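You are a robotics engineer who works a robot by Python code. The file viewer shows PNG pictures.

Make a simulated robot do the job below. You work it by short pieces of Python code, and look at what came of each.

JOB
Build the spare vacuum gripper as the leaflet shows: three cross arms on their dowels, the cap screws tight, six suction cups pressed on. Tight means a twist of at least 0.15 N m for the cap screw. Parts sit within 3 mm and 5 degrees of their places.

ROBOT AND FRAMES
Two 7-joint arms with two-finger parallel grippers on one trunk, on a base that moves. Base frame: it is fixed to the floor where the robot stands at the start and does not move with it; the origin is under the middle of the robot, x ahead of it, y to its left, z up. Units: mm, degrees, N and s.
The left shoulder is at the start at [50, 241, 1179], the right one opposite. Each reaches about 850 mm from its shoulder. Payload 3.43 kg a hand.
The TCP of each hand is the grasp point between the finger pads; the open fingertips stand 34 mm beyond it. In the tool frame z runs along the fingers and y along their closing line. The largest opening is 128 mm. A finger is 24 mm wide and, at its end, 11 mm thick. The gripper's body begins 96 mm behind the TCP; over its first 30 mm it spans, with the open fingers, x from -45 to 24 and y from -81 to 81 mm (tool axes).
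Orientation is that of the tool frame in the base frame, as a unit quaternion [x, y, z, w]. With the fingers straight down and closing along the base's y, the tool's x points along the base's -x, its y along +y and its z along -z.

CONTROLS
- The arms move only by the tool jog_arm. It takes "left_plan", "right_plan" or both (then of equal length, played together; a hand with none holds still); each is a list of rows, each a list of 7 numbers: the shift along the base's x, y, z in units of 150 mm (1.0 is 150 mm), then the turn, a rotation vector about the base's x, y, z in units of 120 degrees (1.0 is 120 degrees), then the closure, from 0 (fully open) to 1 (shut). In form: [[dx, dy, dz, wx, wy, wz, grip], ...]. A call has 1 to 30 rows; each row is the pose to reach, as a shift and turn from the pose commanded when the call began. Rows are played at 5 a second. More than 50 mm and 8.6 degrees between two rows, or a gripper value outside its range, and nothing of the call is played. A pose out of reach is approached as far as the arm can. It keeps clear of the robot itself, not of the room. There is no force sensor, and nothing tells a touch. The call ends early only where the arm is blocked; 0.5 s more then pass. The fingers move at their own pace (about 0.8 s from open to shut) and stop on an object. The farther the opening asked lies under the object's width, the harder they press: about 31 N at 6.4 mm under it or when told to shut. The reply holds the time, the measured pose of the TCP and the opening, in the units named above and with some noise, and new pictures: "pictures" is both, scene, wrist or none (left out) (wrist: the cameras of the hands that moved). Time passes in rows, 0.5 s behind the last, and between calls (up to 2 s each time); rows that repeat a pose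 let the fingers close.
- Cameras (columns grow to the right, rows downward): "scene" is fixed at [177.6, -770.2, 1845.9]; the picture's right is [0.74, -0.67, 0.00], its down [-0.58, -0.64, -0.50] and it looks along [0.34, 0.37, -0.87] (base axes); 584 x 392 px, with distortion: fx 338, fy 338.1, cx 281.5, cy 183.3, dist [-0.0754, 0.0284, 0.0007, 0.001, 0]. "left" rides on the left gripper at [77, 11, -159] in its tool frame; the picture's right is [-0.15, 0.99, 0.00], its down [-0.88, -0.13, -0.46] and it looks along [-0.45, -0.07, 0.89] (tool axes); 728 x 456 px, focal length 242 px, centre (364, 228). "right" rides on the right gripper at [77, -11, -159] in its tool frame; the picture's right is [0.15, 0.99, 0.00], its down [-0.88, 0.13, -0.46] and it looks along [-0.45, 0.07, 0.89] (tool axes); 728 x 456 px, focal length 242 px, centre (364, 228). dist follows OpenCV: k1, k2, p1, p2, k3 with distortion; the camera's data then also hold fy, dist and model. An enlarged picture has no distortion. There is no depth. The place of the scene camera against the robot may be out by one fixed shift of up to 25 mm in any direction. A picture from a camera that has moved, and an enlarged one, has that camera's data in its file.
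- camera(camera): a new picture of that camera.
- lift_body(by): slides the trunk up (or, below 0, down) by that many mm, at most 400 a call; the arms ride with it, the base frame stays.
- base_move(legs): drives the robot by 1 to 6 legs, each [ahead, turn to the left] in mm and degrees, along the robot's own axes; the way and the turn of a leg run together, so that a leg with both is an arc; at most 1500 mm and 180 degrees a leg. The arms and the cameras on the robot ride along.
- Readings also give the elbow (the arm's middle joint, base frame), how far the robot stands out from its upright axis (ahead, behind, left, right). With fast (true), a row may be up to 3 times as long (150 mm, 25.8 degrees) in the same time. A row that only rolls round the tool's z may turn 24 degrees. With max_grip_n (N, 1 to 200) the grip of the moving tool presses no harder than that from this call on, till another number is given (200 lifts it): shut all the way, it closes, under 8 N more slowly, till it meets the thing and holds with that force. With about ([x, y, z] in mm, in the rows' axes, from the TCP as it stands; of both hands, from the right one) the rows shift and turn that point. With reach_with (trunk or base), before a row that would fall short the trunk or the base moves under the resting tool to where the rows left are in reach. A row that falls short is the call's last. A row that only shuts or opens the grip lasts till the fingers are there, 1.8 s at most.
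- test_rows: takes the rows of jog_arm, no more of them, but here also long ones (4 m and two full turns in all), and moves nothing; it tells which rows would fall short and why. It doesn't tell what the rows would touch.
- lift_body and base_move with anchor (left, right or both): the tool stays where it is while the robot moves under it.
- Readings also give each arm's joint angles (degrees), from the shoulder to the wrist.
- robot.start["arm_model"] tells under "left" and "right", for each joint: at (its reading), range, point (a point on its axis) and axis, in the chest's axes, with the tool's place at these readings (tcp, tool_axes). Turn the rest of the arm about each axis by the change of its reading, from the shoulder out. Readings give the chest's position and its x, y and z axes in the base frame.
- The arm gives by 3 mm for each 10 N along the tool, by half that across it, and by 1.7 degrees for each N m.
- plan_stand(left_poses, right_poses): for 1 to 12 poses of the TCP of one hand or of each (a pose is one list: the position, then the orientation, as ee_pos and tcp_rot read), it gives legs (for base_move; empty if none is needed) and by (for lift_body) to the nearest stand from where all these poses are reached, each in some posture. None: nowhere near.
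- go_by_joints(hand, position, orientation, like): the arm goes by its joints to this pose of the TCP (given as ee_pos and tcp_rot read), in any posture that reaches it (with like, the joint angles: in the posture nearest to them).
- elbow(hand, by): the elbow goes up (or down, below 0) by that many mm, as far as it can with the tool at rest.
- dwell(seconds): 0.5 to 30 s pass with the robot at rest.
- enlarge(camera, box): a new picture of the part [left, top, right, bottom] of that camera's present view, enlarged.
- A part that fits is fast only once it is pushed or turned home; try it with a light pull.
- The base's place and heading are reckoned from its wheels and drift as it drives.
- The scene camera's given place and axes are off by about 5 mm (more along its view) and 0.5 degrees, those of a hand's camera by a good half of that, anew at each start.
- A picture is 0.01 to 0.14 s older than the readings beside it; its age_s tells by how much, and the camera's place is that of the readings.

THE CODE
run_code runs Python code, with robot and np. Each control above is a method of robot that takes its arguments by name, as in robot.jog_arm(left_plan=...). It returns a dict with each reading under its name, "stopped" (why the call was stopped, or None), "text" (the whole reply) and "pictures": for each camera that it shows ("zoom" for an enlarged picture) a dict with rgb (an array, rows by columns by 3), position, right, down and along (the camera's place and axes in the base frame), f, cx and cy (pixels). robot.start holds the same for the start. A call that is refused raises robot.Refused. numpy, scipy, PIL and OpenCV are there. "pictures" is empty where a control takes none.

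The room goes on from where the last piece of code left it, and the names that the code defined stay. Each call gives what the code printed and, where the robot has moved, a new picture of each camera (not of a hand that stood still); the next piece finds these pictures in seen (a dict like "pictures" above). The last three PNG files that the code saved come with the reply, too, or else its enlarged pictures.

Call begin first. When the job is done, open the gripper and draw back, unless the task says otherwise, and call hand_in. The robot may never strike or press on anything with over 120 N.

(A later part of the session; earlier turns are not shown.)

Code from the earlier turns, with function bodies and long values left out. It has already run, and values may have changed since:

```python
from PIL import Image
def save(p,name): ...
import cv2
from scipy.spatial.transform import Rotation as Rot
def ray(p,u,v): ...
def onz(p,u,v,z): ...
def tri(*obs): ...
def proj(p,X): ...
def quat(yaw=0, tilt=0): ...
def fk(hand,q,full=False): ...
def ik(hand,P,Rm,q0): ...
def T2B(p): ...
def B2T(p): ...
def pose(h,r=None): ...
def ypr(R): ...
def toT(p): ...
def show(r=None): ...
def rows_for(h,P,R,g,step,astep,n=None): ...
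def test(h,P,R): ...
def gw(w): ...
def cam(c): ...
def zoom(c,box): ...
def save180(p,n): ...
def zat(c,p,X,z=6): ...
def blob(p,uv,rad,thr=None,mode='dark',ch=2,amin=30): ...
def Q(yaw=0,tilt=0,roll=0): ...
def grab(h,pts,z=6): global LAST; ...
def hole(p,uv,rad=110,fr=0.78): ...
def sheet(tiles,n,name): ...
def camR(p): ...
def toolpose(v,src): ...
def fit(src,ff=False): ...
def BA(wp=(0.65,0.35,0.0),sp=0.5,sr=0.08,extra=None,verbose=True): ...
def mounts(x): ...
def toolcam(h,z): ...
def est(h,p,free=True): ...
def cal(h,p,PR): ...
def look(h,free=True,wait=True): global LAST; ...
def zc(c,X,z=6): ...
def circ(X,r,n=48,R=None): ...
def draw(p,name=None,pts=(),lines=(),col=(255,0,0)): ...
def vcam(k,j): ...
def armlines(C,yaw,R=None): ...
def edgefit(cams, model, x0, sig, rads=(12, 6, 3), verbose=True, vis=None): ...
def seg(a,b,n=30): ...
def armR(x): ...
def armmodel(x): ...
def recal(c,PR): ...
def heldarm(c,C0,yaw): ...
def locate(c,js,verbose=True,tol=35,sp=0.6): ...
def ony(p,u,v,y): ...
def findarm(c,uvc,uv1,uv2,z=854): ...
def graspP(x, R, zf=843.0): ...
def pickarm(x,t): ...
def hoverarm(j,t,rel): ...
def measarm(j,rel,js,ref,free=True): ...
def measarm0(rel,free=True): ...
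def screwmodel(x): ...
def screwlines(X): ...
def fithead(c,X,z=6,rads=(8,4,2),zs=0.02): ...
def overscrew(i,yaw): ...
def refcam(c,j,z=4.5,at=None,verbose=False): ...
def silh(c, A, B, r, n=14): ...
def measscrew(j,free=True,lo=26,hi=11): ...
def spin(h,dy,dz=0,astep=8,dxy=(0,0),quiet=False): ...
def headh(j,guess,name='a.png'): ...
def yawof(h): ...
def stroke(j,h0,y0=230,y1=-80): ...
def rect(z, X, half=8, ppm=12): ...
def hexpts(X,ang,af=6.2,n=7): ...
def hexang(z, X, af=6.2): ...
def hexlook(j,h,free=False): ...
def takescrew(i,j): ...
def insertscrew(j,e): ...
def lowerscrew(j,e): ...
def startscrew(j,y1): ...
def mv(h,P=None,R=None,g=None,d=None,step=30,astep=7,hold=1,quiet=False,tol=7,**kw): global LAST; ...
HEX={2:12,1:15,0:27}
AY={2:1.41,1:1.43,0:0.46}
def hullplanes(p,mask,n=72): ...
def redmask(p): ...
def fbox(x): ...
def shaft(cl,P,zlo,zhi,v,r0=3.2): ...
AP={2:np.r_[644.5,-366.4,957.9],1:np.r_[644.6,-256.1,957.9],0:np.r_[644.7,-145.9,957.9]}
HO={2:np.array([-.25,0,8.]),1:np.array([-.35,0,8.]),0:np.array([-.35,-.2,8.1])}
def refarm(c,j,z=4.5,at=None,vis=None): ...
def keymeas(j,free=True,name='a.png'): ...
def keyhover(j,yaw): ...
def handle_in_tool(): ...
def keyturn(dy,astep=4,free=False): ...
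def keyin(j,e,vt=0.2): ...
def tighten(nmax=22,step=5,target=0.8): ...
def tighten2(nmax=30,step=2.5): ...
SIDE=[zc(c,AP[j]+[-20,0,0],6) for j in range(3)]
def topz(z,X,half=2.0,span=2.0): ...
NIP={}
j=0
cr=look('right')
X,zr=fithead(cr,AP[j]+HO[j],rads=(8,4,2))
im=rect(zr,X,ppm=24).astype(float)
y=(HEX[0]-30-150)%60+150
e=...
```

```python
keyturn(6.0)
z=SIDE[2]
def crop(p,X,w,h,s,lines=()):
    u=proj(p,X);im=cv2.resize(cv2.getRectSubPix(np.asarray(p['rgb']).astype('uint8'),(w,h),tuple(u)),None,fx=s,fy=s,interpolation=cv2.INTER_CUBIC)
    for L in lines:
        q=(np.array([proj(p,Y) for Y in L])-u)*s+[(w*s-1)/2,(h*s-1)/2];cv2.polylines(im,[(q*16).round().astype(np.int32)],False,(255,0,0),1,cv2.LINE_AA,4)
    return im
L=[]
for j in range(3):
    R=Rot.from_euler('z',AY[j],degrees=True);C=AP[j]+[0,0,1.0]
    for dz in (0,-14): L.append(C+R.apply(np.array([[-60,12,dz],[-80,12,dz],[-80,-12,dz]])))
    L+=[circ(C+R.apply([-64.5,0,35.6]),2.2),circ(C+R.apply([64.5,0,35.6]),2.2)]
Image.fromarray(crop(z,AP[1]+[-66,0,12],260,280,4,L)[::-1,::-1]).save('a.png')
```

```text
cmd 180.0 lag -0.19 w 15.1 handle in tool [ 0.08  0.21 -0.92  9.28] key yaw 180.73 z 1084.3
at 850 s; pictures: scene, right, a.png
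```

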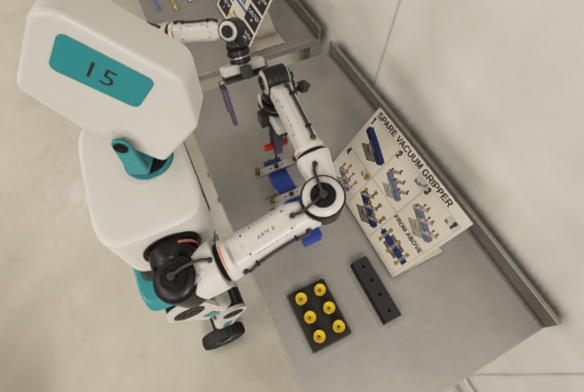

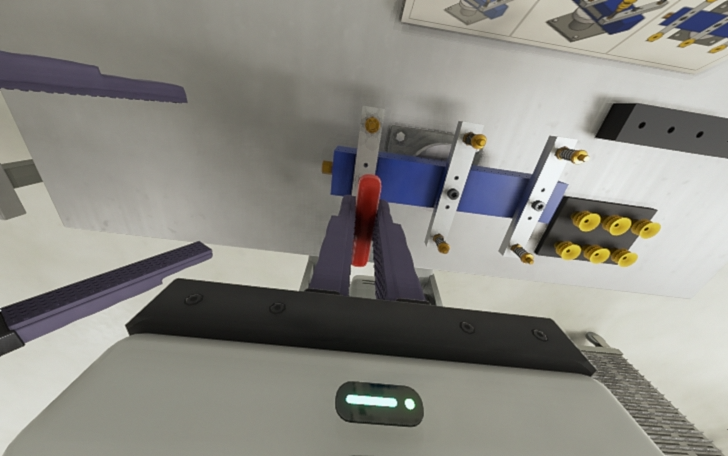

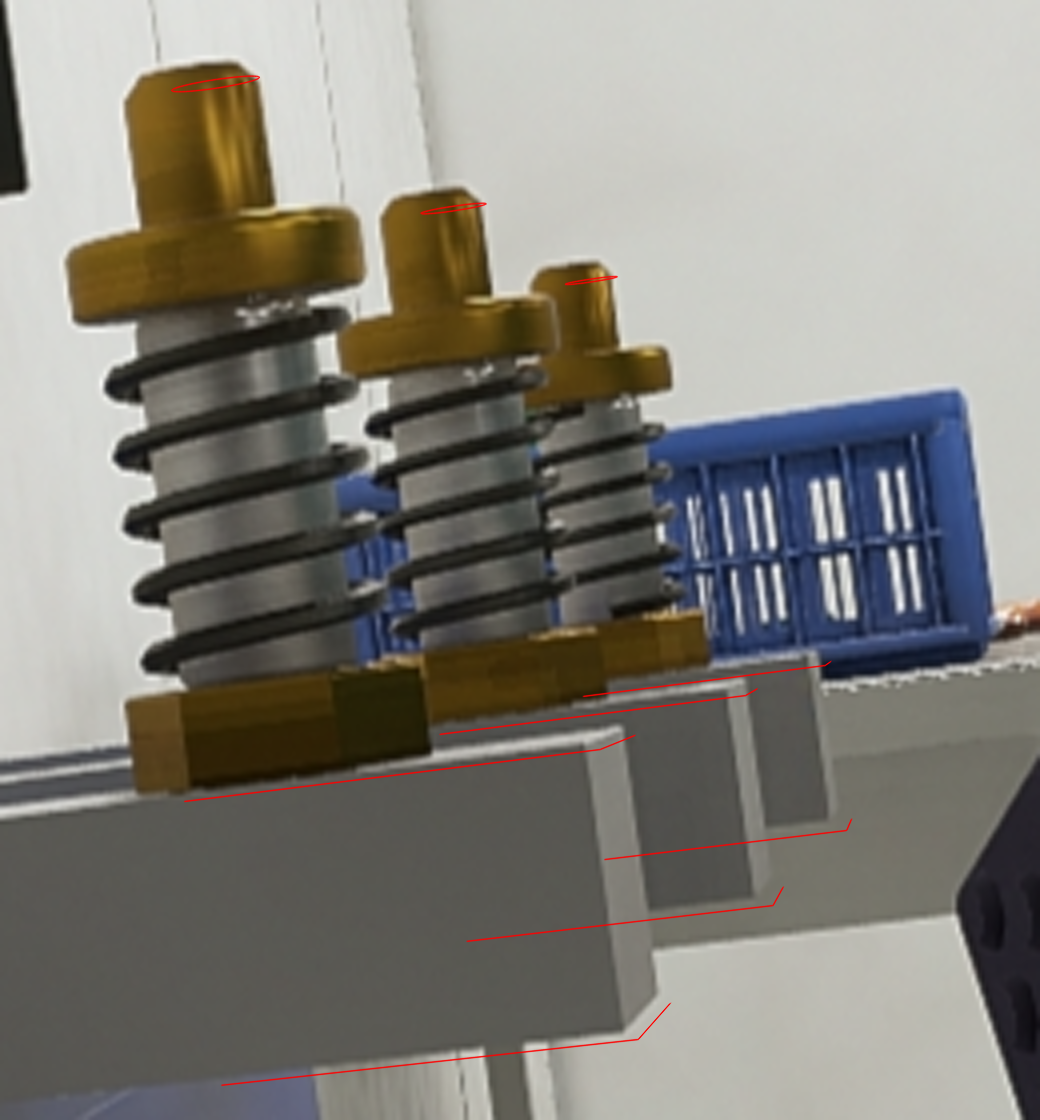

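```python
for z in SIDE:
    out=[]
    for j in range(3):
        X=AP[j]+HO[j]+[0.8,0,1.6];hd=topz(z,X,3,2.0);tp=[topz(z,X+[0.8,0,2.4],0.8,2.0) if 10<proj(z,X)[0]<718 else np.nan for X in NIP[j]];out.append([hd]+tp+[np.linalg.norm(X-z['position'])])
    print(np.array(out))
z=SIDE[0];L=[]
for j in range(3): L+=[circ(AP[j]+HO[j]+[0.8,0,1.6],6.5),circ(AP[j]+HO[j]+[0.8,0,-6.4],6.5)]
Image.fromarray(crop(z,AP[1]+[6,0,4],290,110,4,L)[::-1,::-1]).save('a.png')
```

```text
[[967.   995.61    nan 314.29]
 [967.16 995.87 995.33 419.58]
 [967.55 996.07 995.67 527.11]]
[[967.01 995.62    nan 314.29]
 [967.17 995.87 995.36 419.58]
 [967.55 996.1  995.66 527.11]]
[[967.01 995.62    nan 314.29]
 [967.18 995.88 995.36 419.58]
 [967.55 996.1  995.66 527.11]]
at 850 s; pictures: a.png
```

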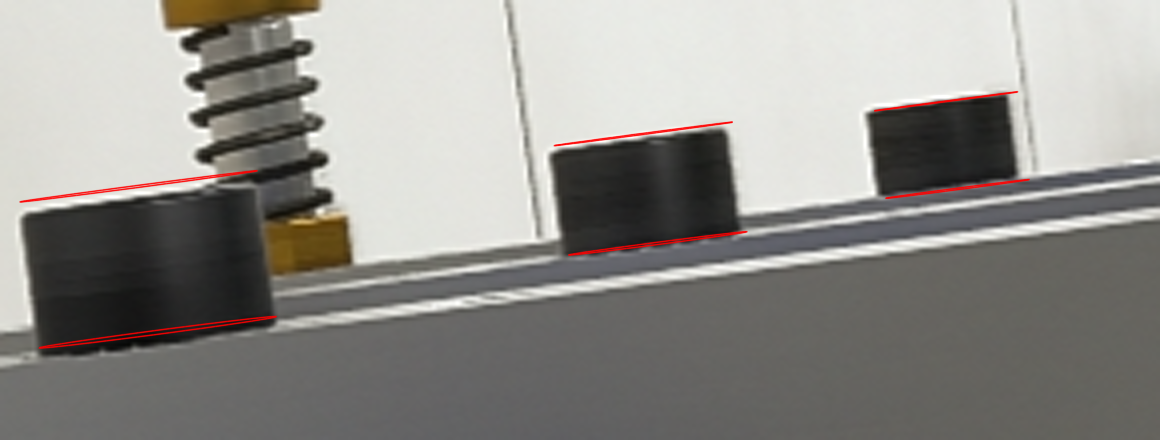

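```python
keyturn(16.0)
for k in range(10):
    l,hx=keyturn(2.0)
    if l<-1.9: break
save(look('left',wait=False),'a.png')
```

```text
cmd 196.0 lag -0.47 w 15.1 handle in tool [ 0.14  0.18 -0.76  9.04] key yaw 196.29 z 1085.1
cmd 198.0 lag 0.06 w 15.1 handle in tool [ 0.12  0.17 -0.7   9.11] key yaw 198.77 z 1085.3
cmd 200.0 lag -0.11 w 15.1 handle in tool [ 0.11  0.13 -0.62  9.13] key yaw 200.51 z 1084.7
cmd 202.0 lag -0.15 w 15.1 handle in tool [ 0.11  0.13 -0.6   9.16] key yaw 202.45 z 1084.5
cmd 204.0 lag -0.12 w 15.1 handle in tool [ 0.11  0.13 -0.61  9.15] key yaw 204.48 z 1085.2
cmd 206.0 lag -0.24 w 15.1 handle in tool [ 0.09  0.13 -0.58  9.2 ] key yaw 206.35 z 1085.2
cmd 208.0 lag -0.12 w 15.1 handle in tool [ 0.08  0.13 -0.57  9.22] key yaw 208.45 z 1085.2
cmd 210.0 lag -0.24 w 15.1 handle in tool [ 0.07  0.13 -0.57  9.23] key yaw 210.33 z 1085.1
cmd 212.0 lag -0.12 w 15.1 handle in tool [ 0.09  0.11 -0.5   9.2 ] key yaw 212.38 z 1084.7
cmd 214.0 lag -0.15 w 15.1 handle in tool [ 0.09  0.11 -0.5   9.2 ] key yaw 214.35 z 1084.7
cmd 216.0 lag -0.20 w 15.1 handle in tool [ 0.06  0.11 -0.47  9.27] key yaw 216.27 z 1086.3
at 862 s; pictures: scene, right, a.png
```

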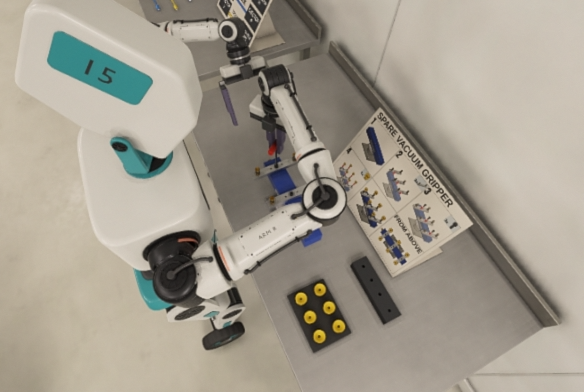

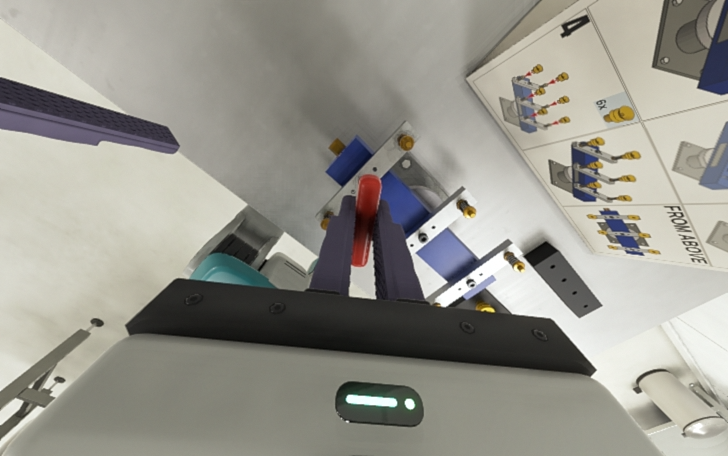

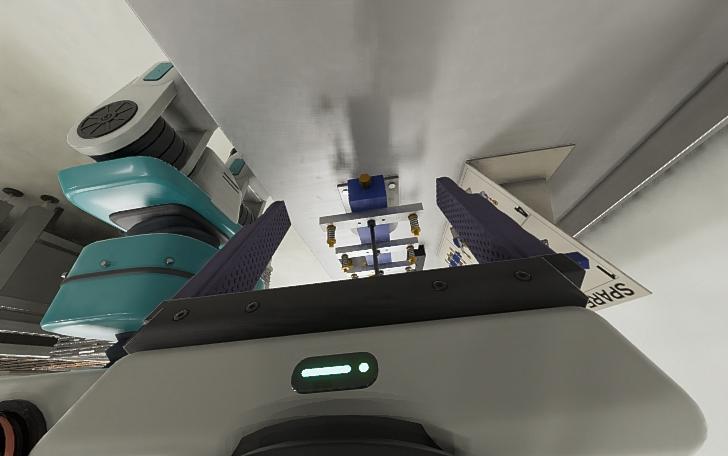

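```python
keyturn(-22.0,astep=3)
print(tighten2(14,2.0));save(look('left',wait=False),'a.png')
```

```text
cmd 194.0 lag 0.44 w 15.1 handle in tool [ 0.13  0.18 -0.67  9.12] key yaw 195.11 z 1085.8
cmd 194.0 lag 0.43 w 15.1 handle in tool [ 0.1   0.19 -0.71  9.12] key yaw 195.14 z 1085.8
cmd 192.0 lag 0.22 w 15.1 handle in tool [ 0.08  0.18 -0.67  9.28] key yaw 192.89 z 1085.5
cmd 190.0 lag 0.12 w 15.1 handle in tool [ 0.08  0.18 -0.68  9.28] key yaw 190.79 z 1086.3
cmd 188.0 lag 0.23 w 15.1 handle in tool [ 0.1   0.19 -0.72  9.22] key yaw 188.95 z 1086.0
cmd 186.0 lag 0.33 w 15.1 handle in tool [ 0.1   0.2  -0.74  9.23] key yaw 187.07 z 1085.6
cmd 184.0 lag 0.45 w 15.1 handle in tool [ 0.11  0.18 -0.77  9.2 ] key yaw 185.22 z 1085.4
cmd 182.0 lag 0.41 w 15.1 handle in tool [ 0.1   0.2  -0.77  9.23] key yaw 183.19 z 1085.7
cmd 180.0 lag 0.40 w 15.1 handle in tool [ 0.1   0.18 -0.78  9.24] key yaw 181.19 z 1086.0
cmd 178.0 lag 0.40 w 15.1 handle in tool [ 0.08  0.21 -0.8   9.26] key yaw 179.20 z 1085.9
cmd 176.0 lag 1.31 w 15.2 handle in tool [ 0.15  0.17 -1.25  9.19] key yaw 178.56 z 1085.7
cmd 174.0 lag 2.19 w 15.4 handle in tool [ 0.32  0.16 -2.1   9.07] key yaw 178.29 z 1085.8
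True
at 876 s; pictures: scene, right, a.png
```

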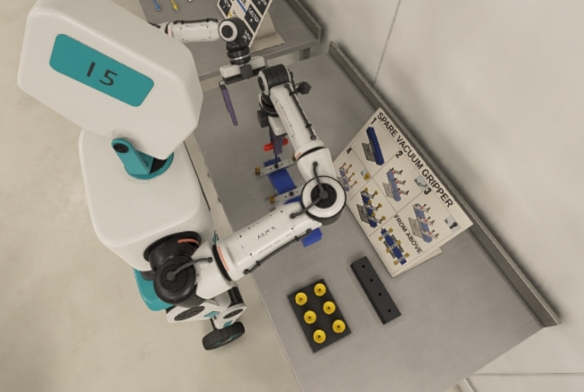

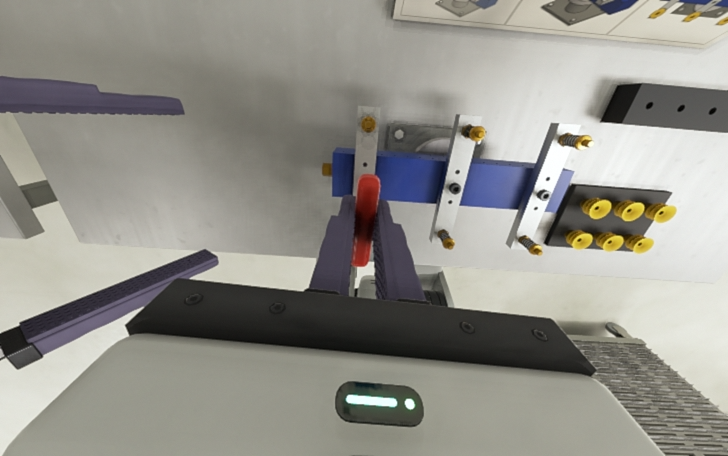

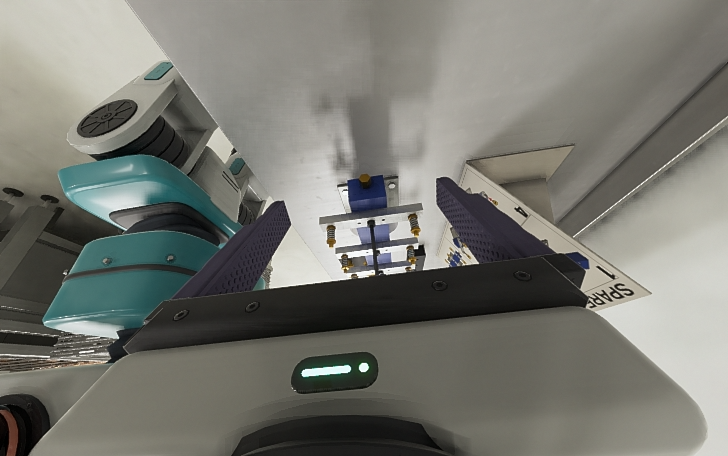

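```python
keyturn(6.0)
mv('right',d=[0,0,14],step=1.5,quiet=True)
mv('right',d=[0,0,30],step=10,quiet=True)
mv('right',[AP[1][0],AP[1][1],1128],quiet=True)
mv('left',[645,-85,1062],Q(-90,32),quiet=True)
e=keyhover(1,165.5)
e=keyin(1,e)
if e[2]>0: e=keyin(1,e)
if e[2]<-2.5:
    mv('right',d=[-0.5,0,-2],step=0.8)
    keyturn(-8)
    for k in range(16):
        l,hx=keyturn(-2.0)
        if l>1.9 or hx[2]<-2.0: break
```

```text
cmd 180.0 lag 0.06 w 15.1 handle in tool [ 0.42  0.21 -0.91  9.13] key yaw 180.98 z 1085.1
right [ 643.55 -256.95 1093.  ] [165.43  -0.11  -0.03] err [-1.64  0.11  0.5 ] w 15.1 q [104.  21. -84. 104. 105. -97. -81.]
dr [ 1.16 -0.17  0.07] dl [0.82 0.66 0.55] head [-0.1   0.22  8.  ] | tip-head (right cam) [-1.48  0.44  3.09]  u (left cam) -1.18 width 6.21 yaw [165.5   -0.07  -0.04]
dr [0.11 0.38 0.11] dl [0.79 0.67 0.56] head [-0.05  0.23  8.  ] | tip-head (right cam) [ 0.01 -0.14  3.06]  u (left cam) 0.26 width 6.29 yaw [165.48  -0.1   -0.06]
right [ 645.38 -258.67 1089.6 ] [165.43  -0.19  -0.17] err [-0.68 -1.51  4.75] w 15.1 q [104.  21. -84. 104. 105. -97. -81.]
dr [1.13 0.09 0.  ] dl [1.19 0.73 0.05] head [-0.05  0.23  8.  ] | tip-head (right cam) [-0.17 -0.62  0.33]  u (left cam) 0.02 width 6.34 yaw [165.5   -0.21  -0.17]
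[ 0.02 -0.62  0.33] [ 646.05 -257.15 1084.85]
dr [ 1.36  0.05 -0.03] dl [1.16 0.8  0.02] head [-0.06  0.25  8.  ] | tip-head (right cam) [-0.18 -0.51 -0.27]  u (left cam) 0.06 width 6.31 yaw [165.49  -0.13   0.1 ]
dr [1.19 0.7  0.03] dl [1.14 0.86 0.05] head [-0.12  0.18  8.  ] | tip-head (right cam) [-0.8   1.16  0.48]  u (left cam) -0.54 width 6.33 yaw [165.55  -0.1   -0.05]
dr [1.15 0.19 0.08] dl [1.16 0.97 0.21] head [-0.03  0.14  8.  ] | tip-head (right cam) [ 0.09 -0.02  2.77]  u (left cam) 0.28 width 6.2 yaw [165.51  -0.08  -0.03]
right [ 644.91 -256.93 1085.3 ] [165.43  -0.16  -0.28] err [-1.42 -0.29  0.26] w 15.1 q [104.  21. -85. 104. 105. -96. -81.]
dr [1.11 0.07 0.03] dl [1.15 1.13 0.29] head [0.   0.14 8.  ] | tip-head (right cam) [-0.27  0.93 -4.09]  u (left cam) -0.05 width 6.35 yaw [165.48  -0.12  -0.29]
[-0.05  0.93 -4.09] [ 646.33 -256.63 1085.04]
right [ 644.72 -256.99 1085.2 ] [165.43  -0.27  -0.32] err [-1.11 -0.35  2.16] w 15.1 q [104.  21. -85. 104. 105. -96. -81.]
cmd 157.5 lag 0.11 w 15.1 handle in tool [ 0.46  0.19 -0.8   9.02] key yaw 158.41 z 1085.3
cmd 155.5 lag 0.25 w 15.1 handle in tool [ 0.48  0.23 -0.91  8.94] key yaw 156.66 z 1085.5
cmd 153.5 lag 0.67 w 15.2 handle in tool [ 0.46  0.2  -1.09  8.95] key yaw 155.26 z 1085.3
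cmd 151.5 lag 1.55 w 14.8 handle in tool [ 0.52  0.19 -1.57  8.92] key yaw 154.62 z 1085.2
cmd 149.5 lag 1.44 w 14.8 handle in tool [ 0.55  0.19 -1.71  8.82] key yaw 152.65 z 1085.2
cmd 147.5 lag 1.56 w 14.8 handle in tool [ 0.55  0.19 -1.77  8.86] key yaw 150.83 z 1085.3
cmd 145.5 lag 1.50 w 14.9 handle in tool [ 0.54  0.17 -1.85  8.91] key yaw 148.85 z 1085.4
cmd 143.5 lag 1.63 w 14.9 handle in tool [ 0.53  0.18 -1.87  8.95] key yaw 147.00 z 1085.6
cmd 141.5 lag 1.63 w 14.9 handle in tool [ 0.49  0.17 -1.91  9.05] key yaw 145.04 z 1085.5
cmd 139.5 lag 1.50 w 14.9 handle in tool [ 0.49  0.15 -1.91  9.03] key yaw 142.91 z 1085.8
cmd 137.5 lag 1.49 w 14.9 handle in tool [ 0.49  0.16 -2.    9.  ] key yaw 140.99 z 1085.1
at 909 s; pictures: scene, right, left, a.png
```

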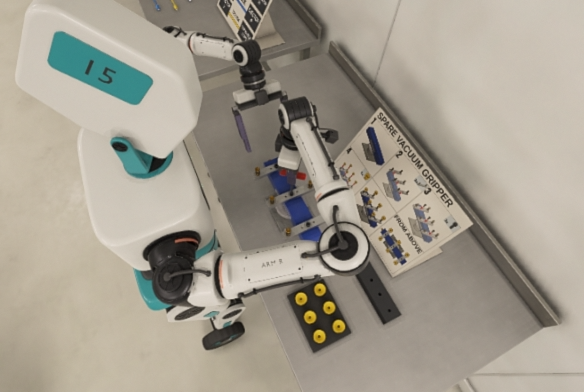

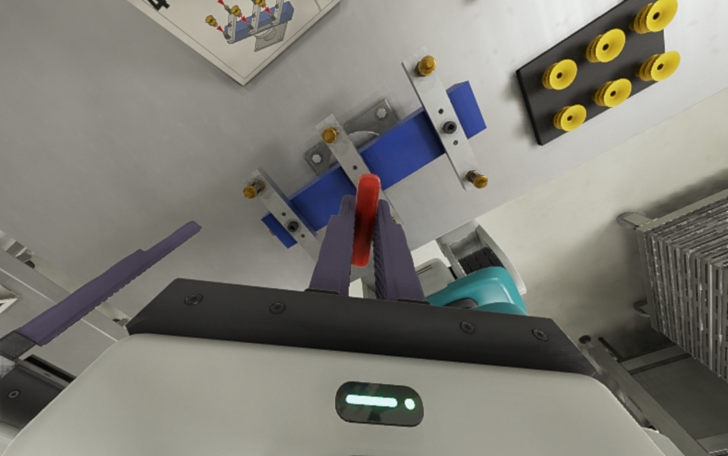

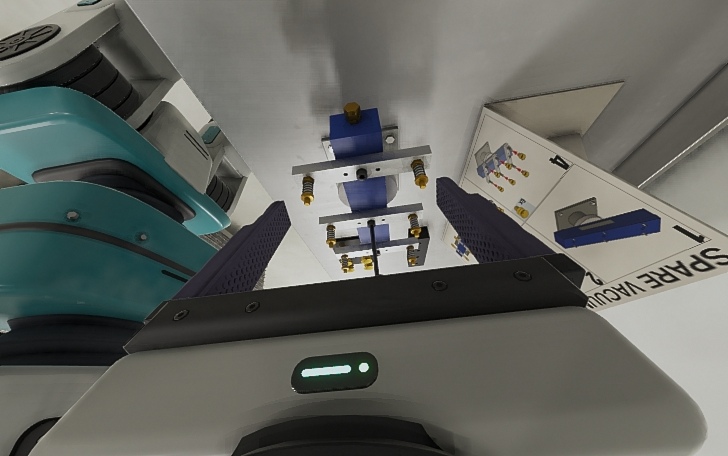

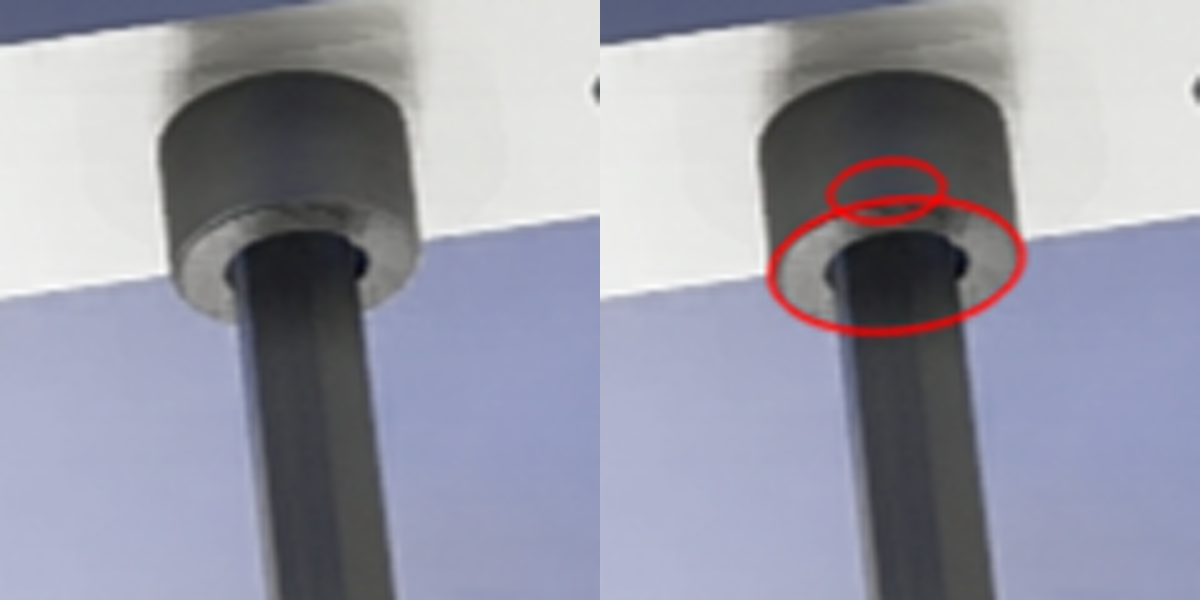

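```python
keyturn(6.0)
mv('right',d=[0,0,14],step=1.5,quiet=True)
mv('right',d=[0,0,30],step=10,quiet=True)
mv('left',[645,25,1062],Q(-90,32),quiet=True)
mv('right',[AP[0][0],AP[0][1],1128],quiet=True)
TIP=np.array([-1.15,0.2,123.6])
e=keyhover(0,11)
e=keyin(0,e,0)
if e[2]>0: e=keyin(0,e,0)
```

```text
cmd 143.5 lag -0.26 w 14.9 handle in tool [ 0.42  0.2  -1.01  9.01] key yaw 144.25 z 1085.9
right [ 641.35 -145.57 1093.4 ] [11.2  -0.1  -0.24] err [-1.91  0.95  0.8 ] w 14.9 q [ 120.   -0. -102.   86.  120.  -82.   70.]
dr [-0.58  0.58  0.13] dl [ 1.1   0.1  -0.03] head [-0.17  0.24  8.1 ] | tip-head (right cam) [-0.39 -0.82  2.99]  u (left cam) -1.22 width 6.46 yaw [11.15 -0.05 -0.17]
dr [-0.42  0.99  0.4 ] dl [ 1.08  0.09 -0.05] head [-0.13  0.37  8.1 ] | tip-head (right cam) [ 0.62 -1.26  2.83]  u (left cam) -0.31 width 6.43 yaw [11.16 -0.03 -0.17]
dr [-0.42  0.74  0.12] dl [ 1.04  0.2  -0.02] head [-0.12  0.19  8.1 ] | tip-head (right cam) [0.72 0.43 2.34]  u (left cam) -0.15 width 6.46 yaw [11.15 -0.04 -0.16]
right [ 644.74 -144.03 1085.8 ] [11.2   0.01 -0.23] err [0.21 0.95 0.36] w 14.9 q [ 120.   -1. -103.   86.  121.  -81.   70.]
dr [1.16 0.7  0.16] dl [ 1.09  0.12 -0.04] head [-0.19  0.23  8.1 ] | tip-head (right cam) [ 0.71  0.21 -3.53]  u (left cam) -0.14 width 6.47 yaw [11.24  0.07 -0.32]
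[-0.14  0.21 -3.53] [ 644.53 -144.98 1085.44]
at 926 s; pictures: scene, right, left, a.png
```

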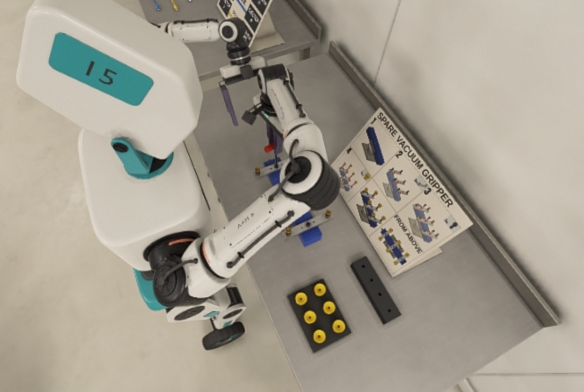

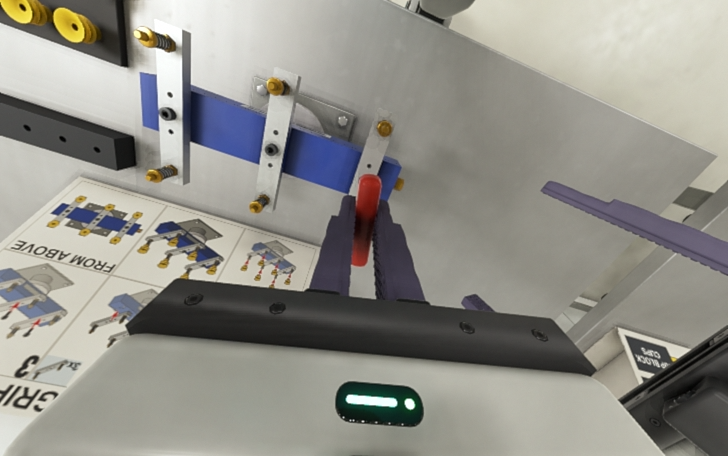

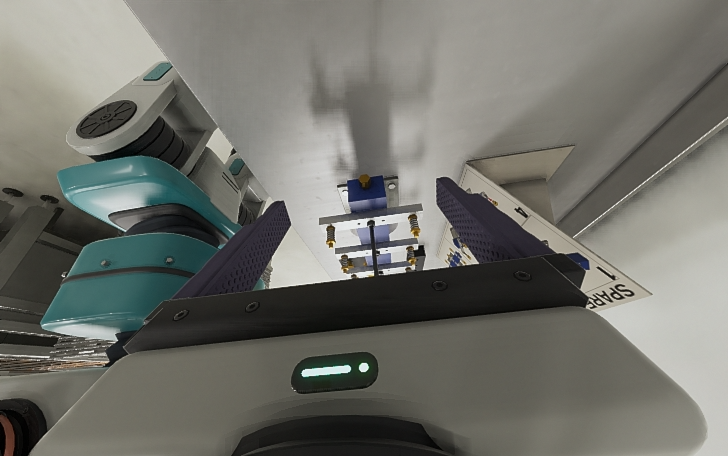

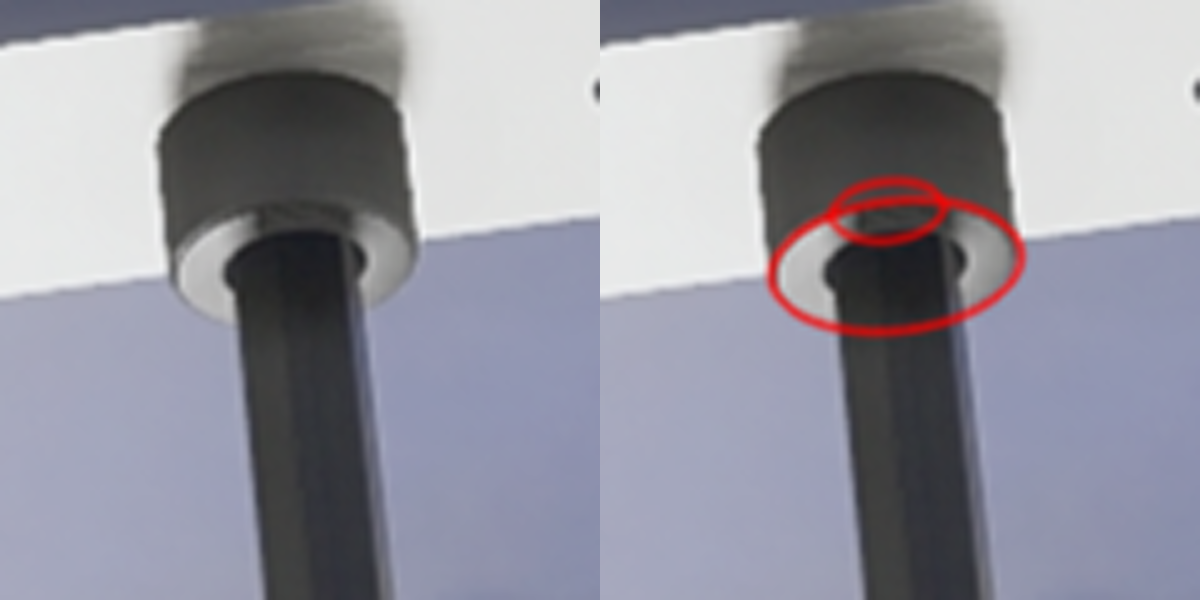

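```python
mv('right',d=[0,0,-1.5],step=0.8,quiet=True)
for dy in (8,2,2,2,2,3,3,5,5,10,20,30,30): keyturn(dy)
keyturn(-12)
mv('right',d=[0,0,14],step=1.5,quiet=True)
mv('right',d=[0,0,40],step=10,quiet=True)
mv('right',[660,-540,1150],Q(0),quiet=True)
mv('left',[AP[0][0]+77,AP[0][1]-11,1050],Q(0),g=gw(60))
def topfit(h,j,name='a.png'):
    c=look(h);zs=[zc(c,AP[j]+[dx,0,0],4) for dx in (0,45,-40)]
    x=edgefit(zs,lambda x:armmodel(x)[1:],np.r_[AP[j],AY[j],0,0],np.array([1.5,1.5,.3,1.5,.1,.1]),rads=(8,4,2))
    X,z=fithead(c,np.r_[x[:2],x[2]+8.2],rads=(6,4,2));print('arm yaw',x[3],'head-arm',X-x[:3],'hex',hexang(z,X,6.0))
    Image.fromarray(crop(z,X,300,340,2,armlines(x[:3],x[3])[2::2]+[circ(X,6.45)])).save(name);return x,X
x,X=topfit('left',0)
```

```text
cmd 19.0 lag -0.12 w 14.9 handle in tool [ 0.11  0.21 -0.66  9.69] key yaw 19.54 z 1087.1
cmd 21.0 lag -0.26 w 14.9 handle in tool [ 0.09  0.22 -0.64  9.7 ] key yaw 21.38 z 1086.4
cmd 23.0 lag -0.25 w 14.9 handle in tool [ 0.13  0.19 -0.69  9.65] key yaw 23.44 z 1086.7
cmd 25.0 lag -0.03 w 14.9 handle in tool [ 0.14  0.18 -0.7   9.64] key yaw 25.67 z 1086.3
cmd 27.0 lag -0.08 w 14.9 handle in tool [ 0.13  0.18 -0.71  9.64] key yaw 27.63 z 1087.0
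cmd 30.0 lag -0.12 w 14.9 handle in tool [ 0.17  0.16 -0.66  9.58] key yaw 30.54 z 1086.7
cmd 33.0 lag -0.19 w 14.9 handle in tool [ 0.16  0.17 -0.68  9.59] key yaw 33.49 z 1086.7
cmd 38.0 lag -0.09 w 14.9 handle in tool [ 0.18  0.17 -0.71  9.54] key yaw 38.62 z 1086.4
cmd 43.0 lag 0.15 w 14.9 handle in tool [ 0.18  0.16 -0.69  9.56] key yaw 43.84 z 1086.8
cmd 53.0 lag -0.17 w 14.9 handle in tool [ 0.22  0.14 -0.71  9.46] key yaw 53.54 z 1086.7
cmd 73.0 lag -0.15 w 14.9 handle in tool [ 0.3   0.12 -0.69  9.26] key yaw 73.54 z 1086.1
cmd 103.0 lag -0.12 w 14.9 handle in tool [ 0.35  0.16 -0.57  9.28] key yaw 103.45 z 1086.7
cmd 133.0 lag 0.36 w 14.9 handle in tool [ 0.3   0.21 -0.75  9.33] key yaw 134.10 z 1085.7
cmd 121.0 lag 0.04 w 14.9 handle in tool [ 0.3   0.18 -0.65  9.39] key yaw 121.69 z 1086.2
left [ 721.91 -156.24 1050.6 ] [-0.22 -0.24  0.08] err [0.21 0.66 0.6 ] w 59.9 q [  91.   20.  -78.   91.   92. -102.   71.]
fit [ 644.76 -146.22  958.      0.49   -0.     -0.  ] n 234 med px 0.28
arm yaw 0.48643520097360654 head-arm [-0.33 -0.18  8.2 ] hex (np.float64(26.0), np.float32(1.4))
at 958 s; pictures: scene, right, left, a.png
```

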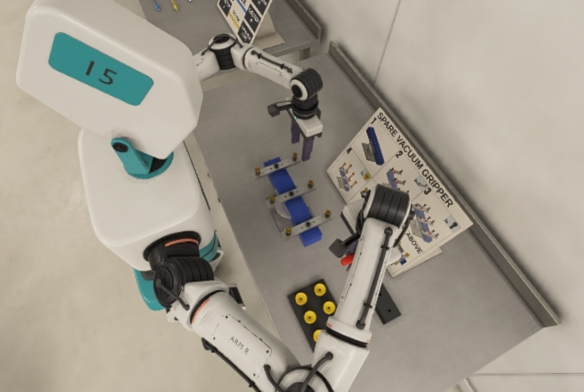

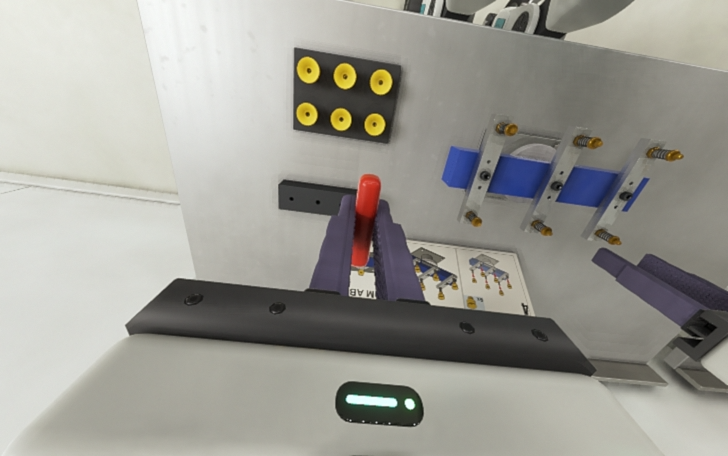

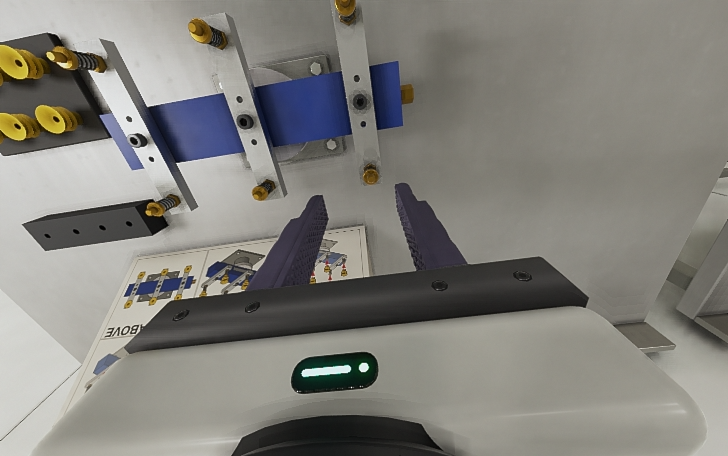

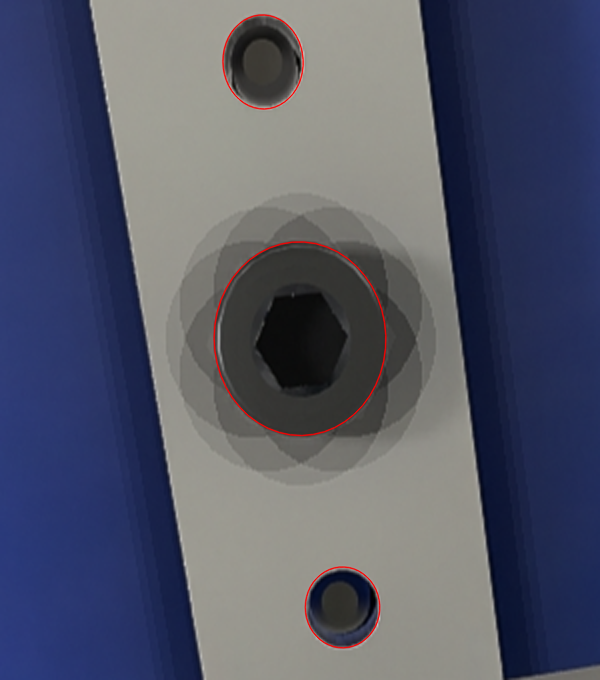

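```python
mv('left',[x[0],x[1],1020],Q(0.5),g=gw(44))
mv('left',[x[0],x[1],983],step=10)
c=look('left');zs=[zc(c,AP[0]+[dx,0,0],4.5) for dx in (0,-45)]
x1=edgefit(zs,lambda x:armmodel(x)[1:],x,np.array([1.5,1.5,.3,1.5,.1,.1]),rads=(8,4,2));d=x1[:3]-c['PR'][0];print('arm - tcp',d,ypr(c['PR'][1]))
mv('left',d=[0,d[1]*.8,0],quiet=True)
mv('left',g=1.0,hold=3)
mv('left',d=[-0.6,0,-0.8],R=Q(2.2),astep=0.6)
c=look('left',free=False);zs=[zc(c,AP[0]+[dx,0,0],4.5) for dx in (0,-45)]
x1=edgefit(zs,lambda x:armmodel(x)[1:],x,np.array([1.5,1.5,.3,1.5,.1,.1]),rads=(8,4,2))
mv('left',d=[0.3,0,0.5],R=Q(1.4),astep=0.6)
mv('left',g=gw(44),hold=3)
mv('left',d=[0,0,65],step=15)
mv('left',[AP[0][0]+77,AP[0][1]-11,1050],Q(0),g=gw(60),quiet=True)
x,X=topfit('left',0)
```

```text
left [ 646.59 -148.37 1021.7 ] [ 0.25 -0.02  0.11] err [ 1.83 -2.15  1.7 ] w 44.1 q [  87.   26.  -79.  110.   91. -100.   84.]
left [ 644.09 -147.51  983.3 ] [ 0.25 -0.02  0.11] err [-0.67 -1.29  0.3 ] w 44.1 q [ 86.  27. -84. 111.  88. -95.  84.]
fit [ 644.57 -145.92  958.12    0.53   -0.     -0.  ] n 173 med px 0.26
arm - tcp [  0.11   0.89 -24.72] [ 0.36 -0.06  0.06]
left [ 644.58 -145.45  982.2 ] [ 0.25 -0.13  0.1 ] err [-0.19  0.05 -0.8 ] w 23.3 q [ 86.  27. -84. 111.  88. -95.  84.]
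left [ 644.58 -145.45  982.2 ] [ 1.4  -0.13  0.1 ] err [ 0.41  0.05 -0.  ] w 23.5 q [ 86.  27. -84. 111.  88. -95.  85.]
fit [ 644.29 -145.39  957.86    1.49   -0.      0.  ] n 165 med px 0.35
left [ 644.48 -145.48  982.2 ] [ 1.41 -0.24  0.08] err [ 0.02  0.02 -0.5 ] w 23.5 q [ 86.  27. -84. 111.  88. -95.  85.]
left [ 643.63 -146.08  984.  ] [ 1.41 -0.24  0.08] err [-0.84 -0.58  1.3 ] w 44.4 q [ 86.  27. -84. 112.  88. -95.  85.]
left [ 643.34 -146.18 1049.2 ] [ 1.41 -0.24  0.08] err [-1.12 -0.67  1.5 ] w 44.4 q [  92.   26.  -78.  110.   96. -101.   86.]
fit [ 643.7  -145.8   957.91    1.33   -0.      0.  ] n 234 med px 0.25
arm yaw 1.3299303720260605 head-arm [ 0.4  -0.03  8.2 ] hex (np.float64(27.0), np.float32(1.37))
at 970 s; pictures: scene, a.png
```

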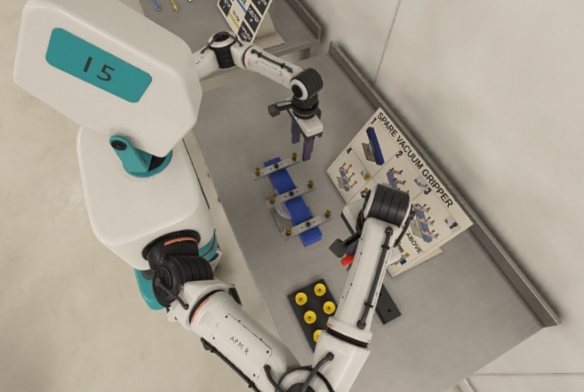

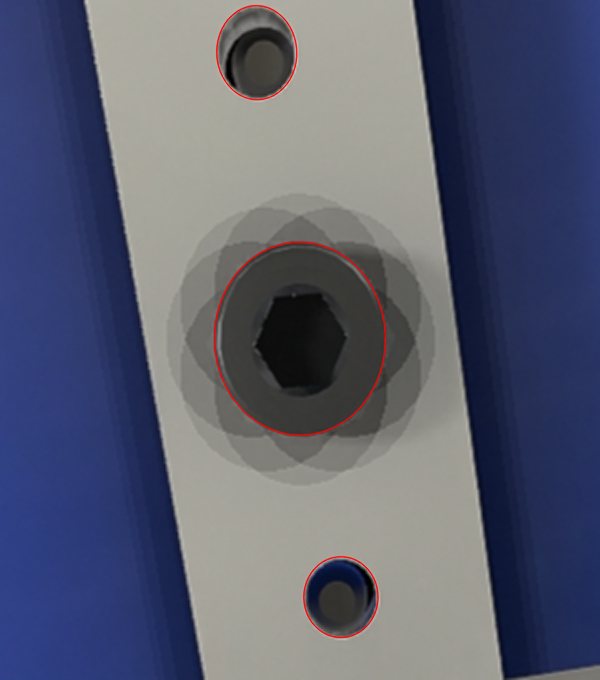

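```python
AP[0]=np.r_[x[:2],957.9];AY[0]=1.33;HO[0]=np.array([0.4,0,8.3])
mv('left',[645,25,1062],Q(-90,32),g=0.0,quiet=True)
mv('right',[AP[0][0],AP[0][1],1135],quiet=True)
TIP=np.array([-0.6,0.2,123.4])
e=keyhover(0,177)
e=keyin(0,e,0)
if e[2]>0: e=keyin(0,e,0)
if e[2]<-2.5:
    mv('right',d=[-0.5,0,-2],step=0.8)
    for dy in (-30,-30,-20,-10,-5,-5,-4,-3,-3,-2,-2,-2,-2,-2,-2,-2,-2,-2,-2):
        l,hx=keyturn(dy)
        if l>1.2 or hx[2]<-1.5: break
```

```text
right [ 644.33 -144.38 1093.1 ] [176.88   0.11   0.02] err [-0.38  1.26  0.5 ] w 14.9 q [102.   0. -82.  86. 101. -98. -89.]
dr [ 1.83 -0.06  0.03] dl [ 1.22 -0.48  0.25] head [0.42 0.22 8.3 ] | tip-head (right cam) [-2.13  0.84  3.27]  u (left cam) -1.83 width 5.85 yaw [176.91   0.1   -0.  ]
dr [ 1.54 -0.51  0.06] dl [ 1.22 -0.45  0.31] head [0.49 0.29 8.3 ] | tip-head (right cam) [-0.7  -0.41  2.21]  u (left cam) -0.44 width 5.86 yaw [176.96   0.08   0.01]
right [ 644.36 -144.79 1085.6 ] [177.    -0.11  -0.02] err [-1.94  1.4  -0.03] w 14.9 q [101.   1. -84.  87. 101. -97. -89.]
dr [0.86 0.3  0.07] dl [ 0.96 -0.48  0.33] head [0.5  0.29 8.3 ] | tip-head (right cam) [-0.33  0.09 -3.66]  u (left cam) -0.11 width 5.87 yaw [176.94  -0.14   0.  ]
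[-0.11  0.09 -3.66] [ 646.3  -146.19 1085.63]
right [ 644.2  -145.89 1085.8 ] [176.88  -0.34  -0.06] err [-1.61  0.29  2.17] w 14.9 q [101.   1. -84.  88. 101. -97. -89.]
cmd 147.0 lag 0.09 w 14.9 handle in tool [ 0.33  0.22 -0.81  9.2 ] key yaw 147.90 z 1085.8
cmd 117.0 lag -0.03 w 14.9 handle in tool [ 0.34  0.15 -0.67  9.32] key yaw 117.64 z 1085.2
cmd 97.0 lag -0.10 w 14.9 handle in tool [ 0.34  0.14 -0.65  9.25] key yaw 97.55 z 1085.9
cmd 87.0 lag -0.17 w 14.9 handle in tool [ 0.28  0.12 -0.68  9.34] key yaw 87.52 z 1085.9
cmd 82.0 lag 0.18 w 14.9 handle in tool [ 0.31  0.11 -0.7   9.25] key yaw 82.89 z 1086.3
cmd 77.0 lag 0.19 w 14.9 handle in tool [ 0.28  0.12 -0.74  9.25] key yaw 77.93 z 1085.3
cmd 73.0 lag 0.37 w 14.9 handle in tool [ 0.3   0.13 -0.72  9.23] key yaw 74.09 z 1085.6
cmd 70.0 lag 0.07 w 14.9 handle in tool [ 0.31  0.13 -0.72  9.22] key yaw 70.79 z 1086.1
cmd 67.0 lag 0.13 w 14.9 handle in tool [ 0.31  0.12 -0.74  9.22] key yaw 67.87 z 1086.2
cmd 65.0 lag 0.33 w 14.9 handle in tool [ 0.3   0.13 -0.76  9.25] key yaw 66.09 z 1085.8
cmd 63.0 lag 0.23 w 14.9 handle in tool [ 0.27  0.11 -0.77  9.29] key yaw 64.00 z 1086.1
cmd 61.0 lag 0.32 w 14.9 handle in tool [ 0.26  0.12 -0.79  9.32] key yaw 62.10 z 1085.9
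cmd 59.0 lag 0.33 w 14.9 handle in tool [ 0.26  0.11 -0.81  9.33] key yaw 60.14 z 1086.0
cmd 57.0 lag 0.79 w 15.0 handle in tool [ 0.22  0.11 -1.03  9.33] key yaw 58.83 z 1085.7
cmd 55.0 lag 1.81 w 15.1 handle in tool [ 0.12  0.1  -1.63  9.33] key yaw 58.44 z 1085.8
at 1008 s; pictures: scene, right, left, a.png
```

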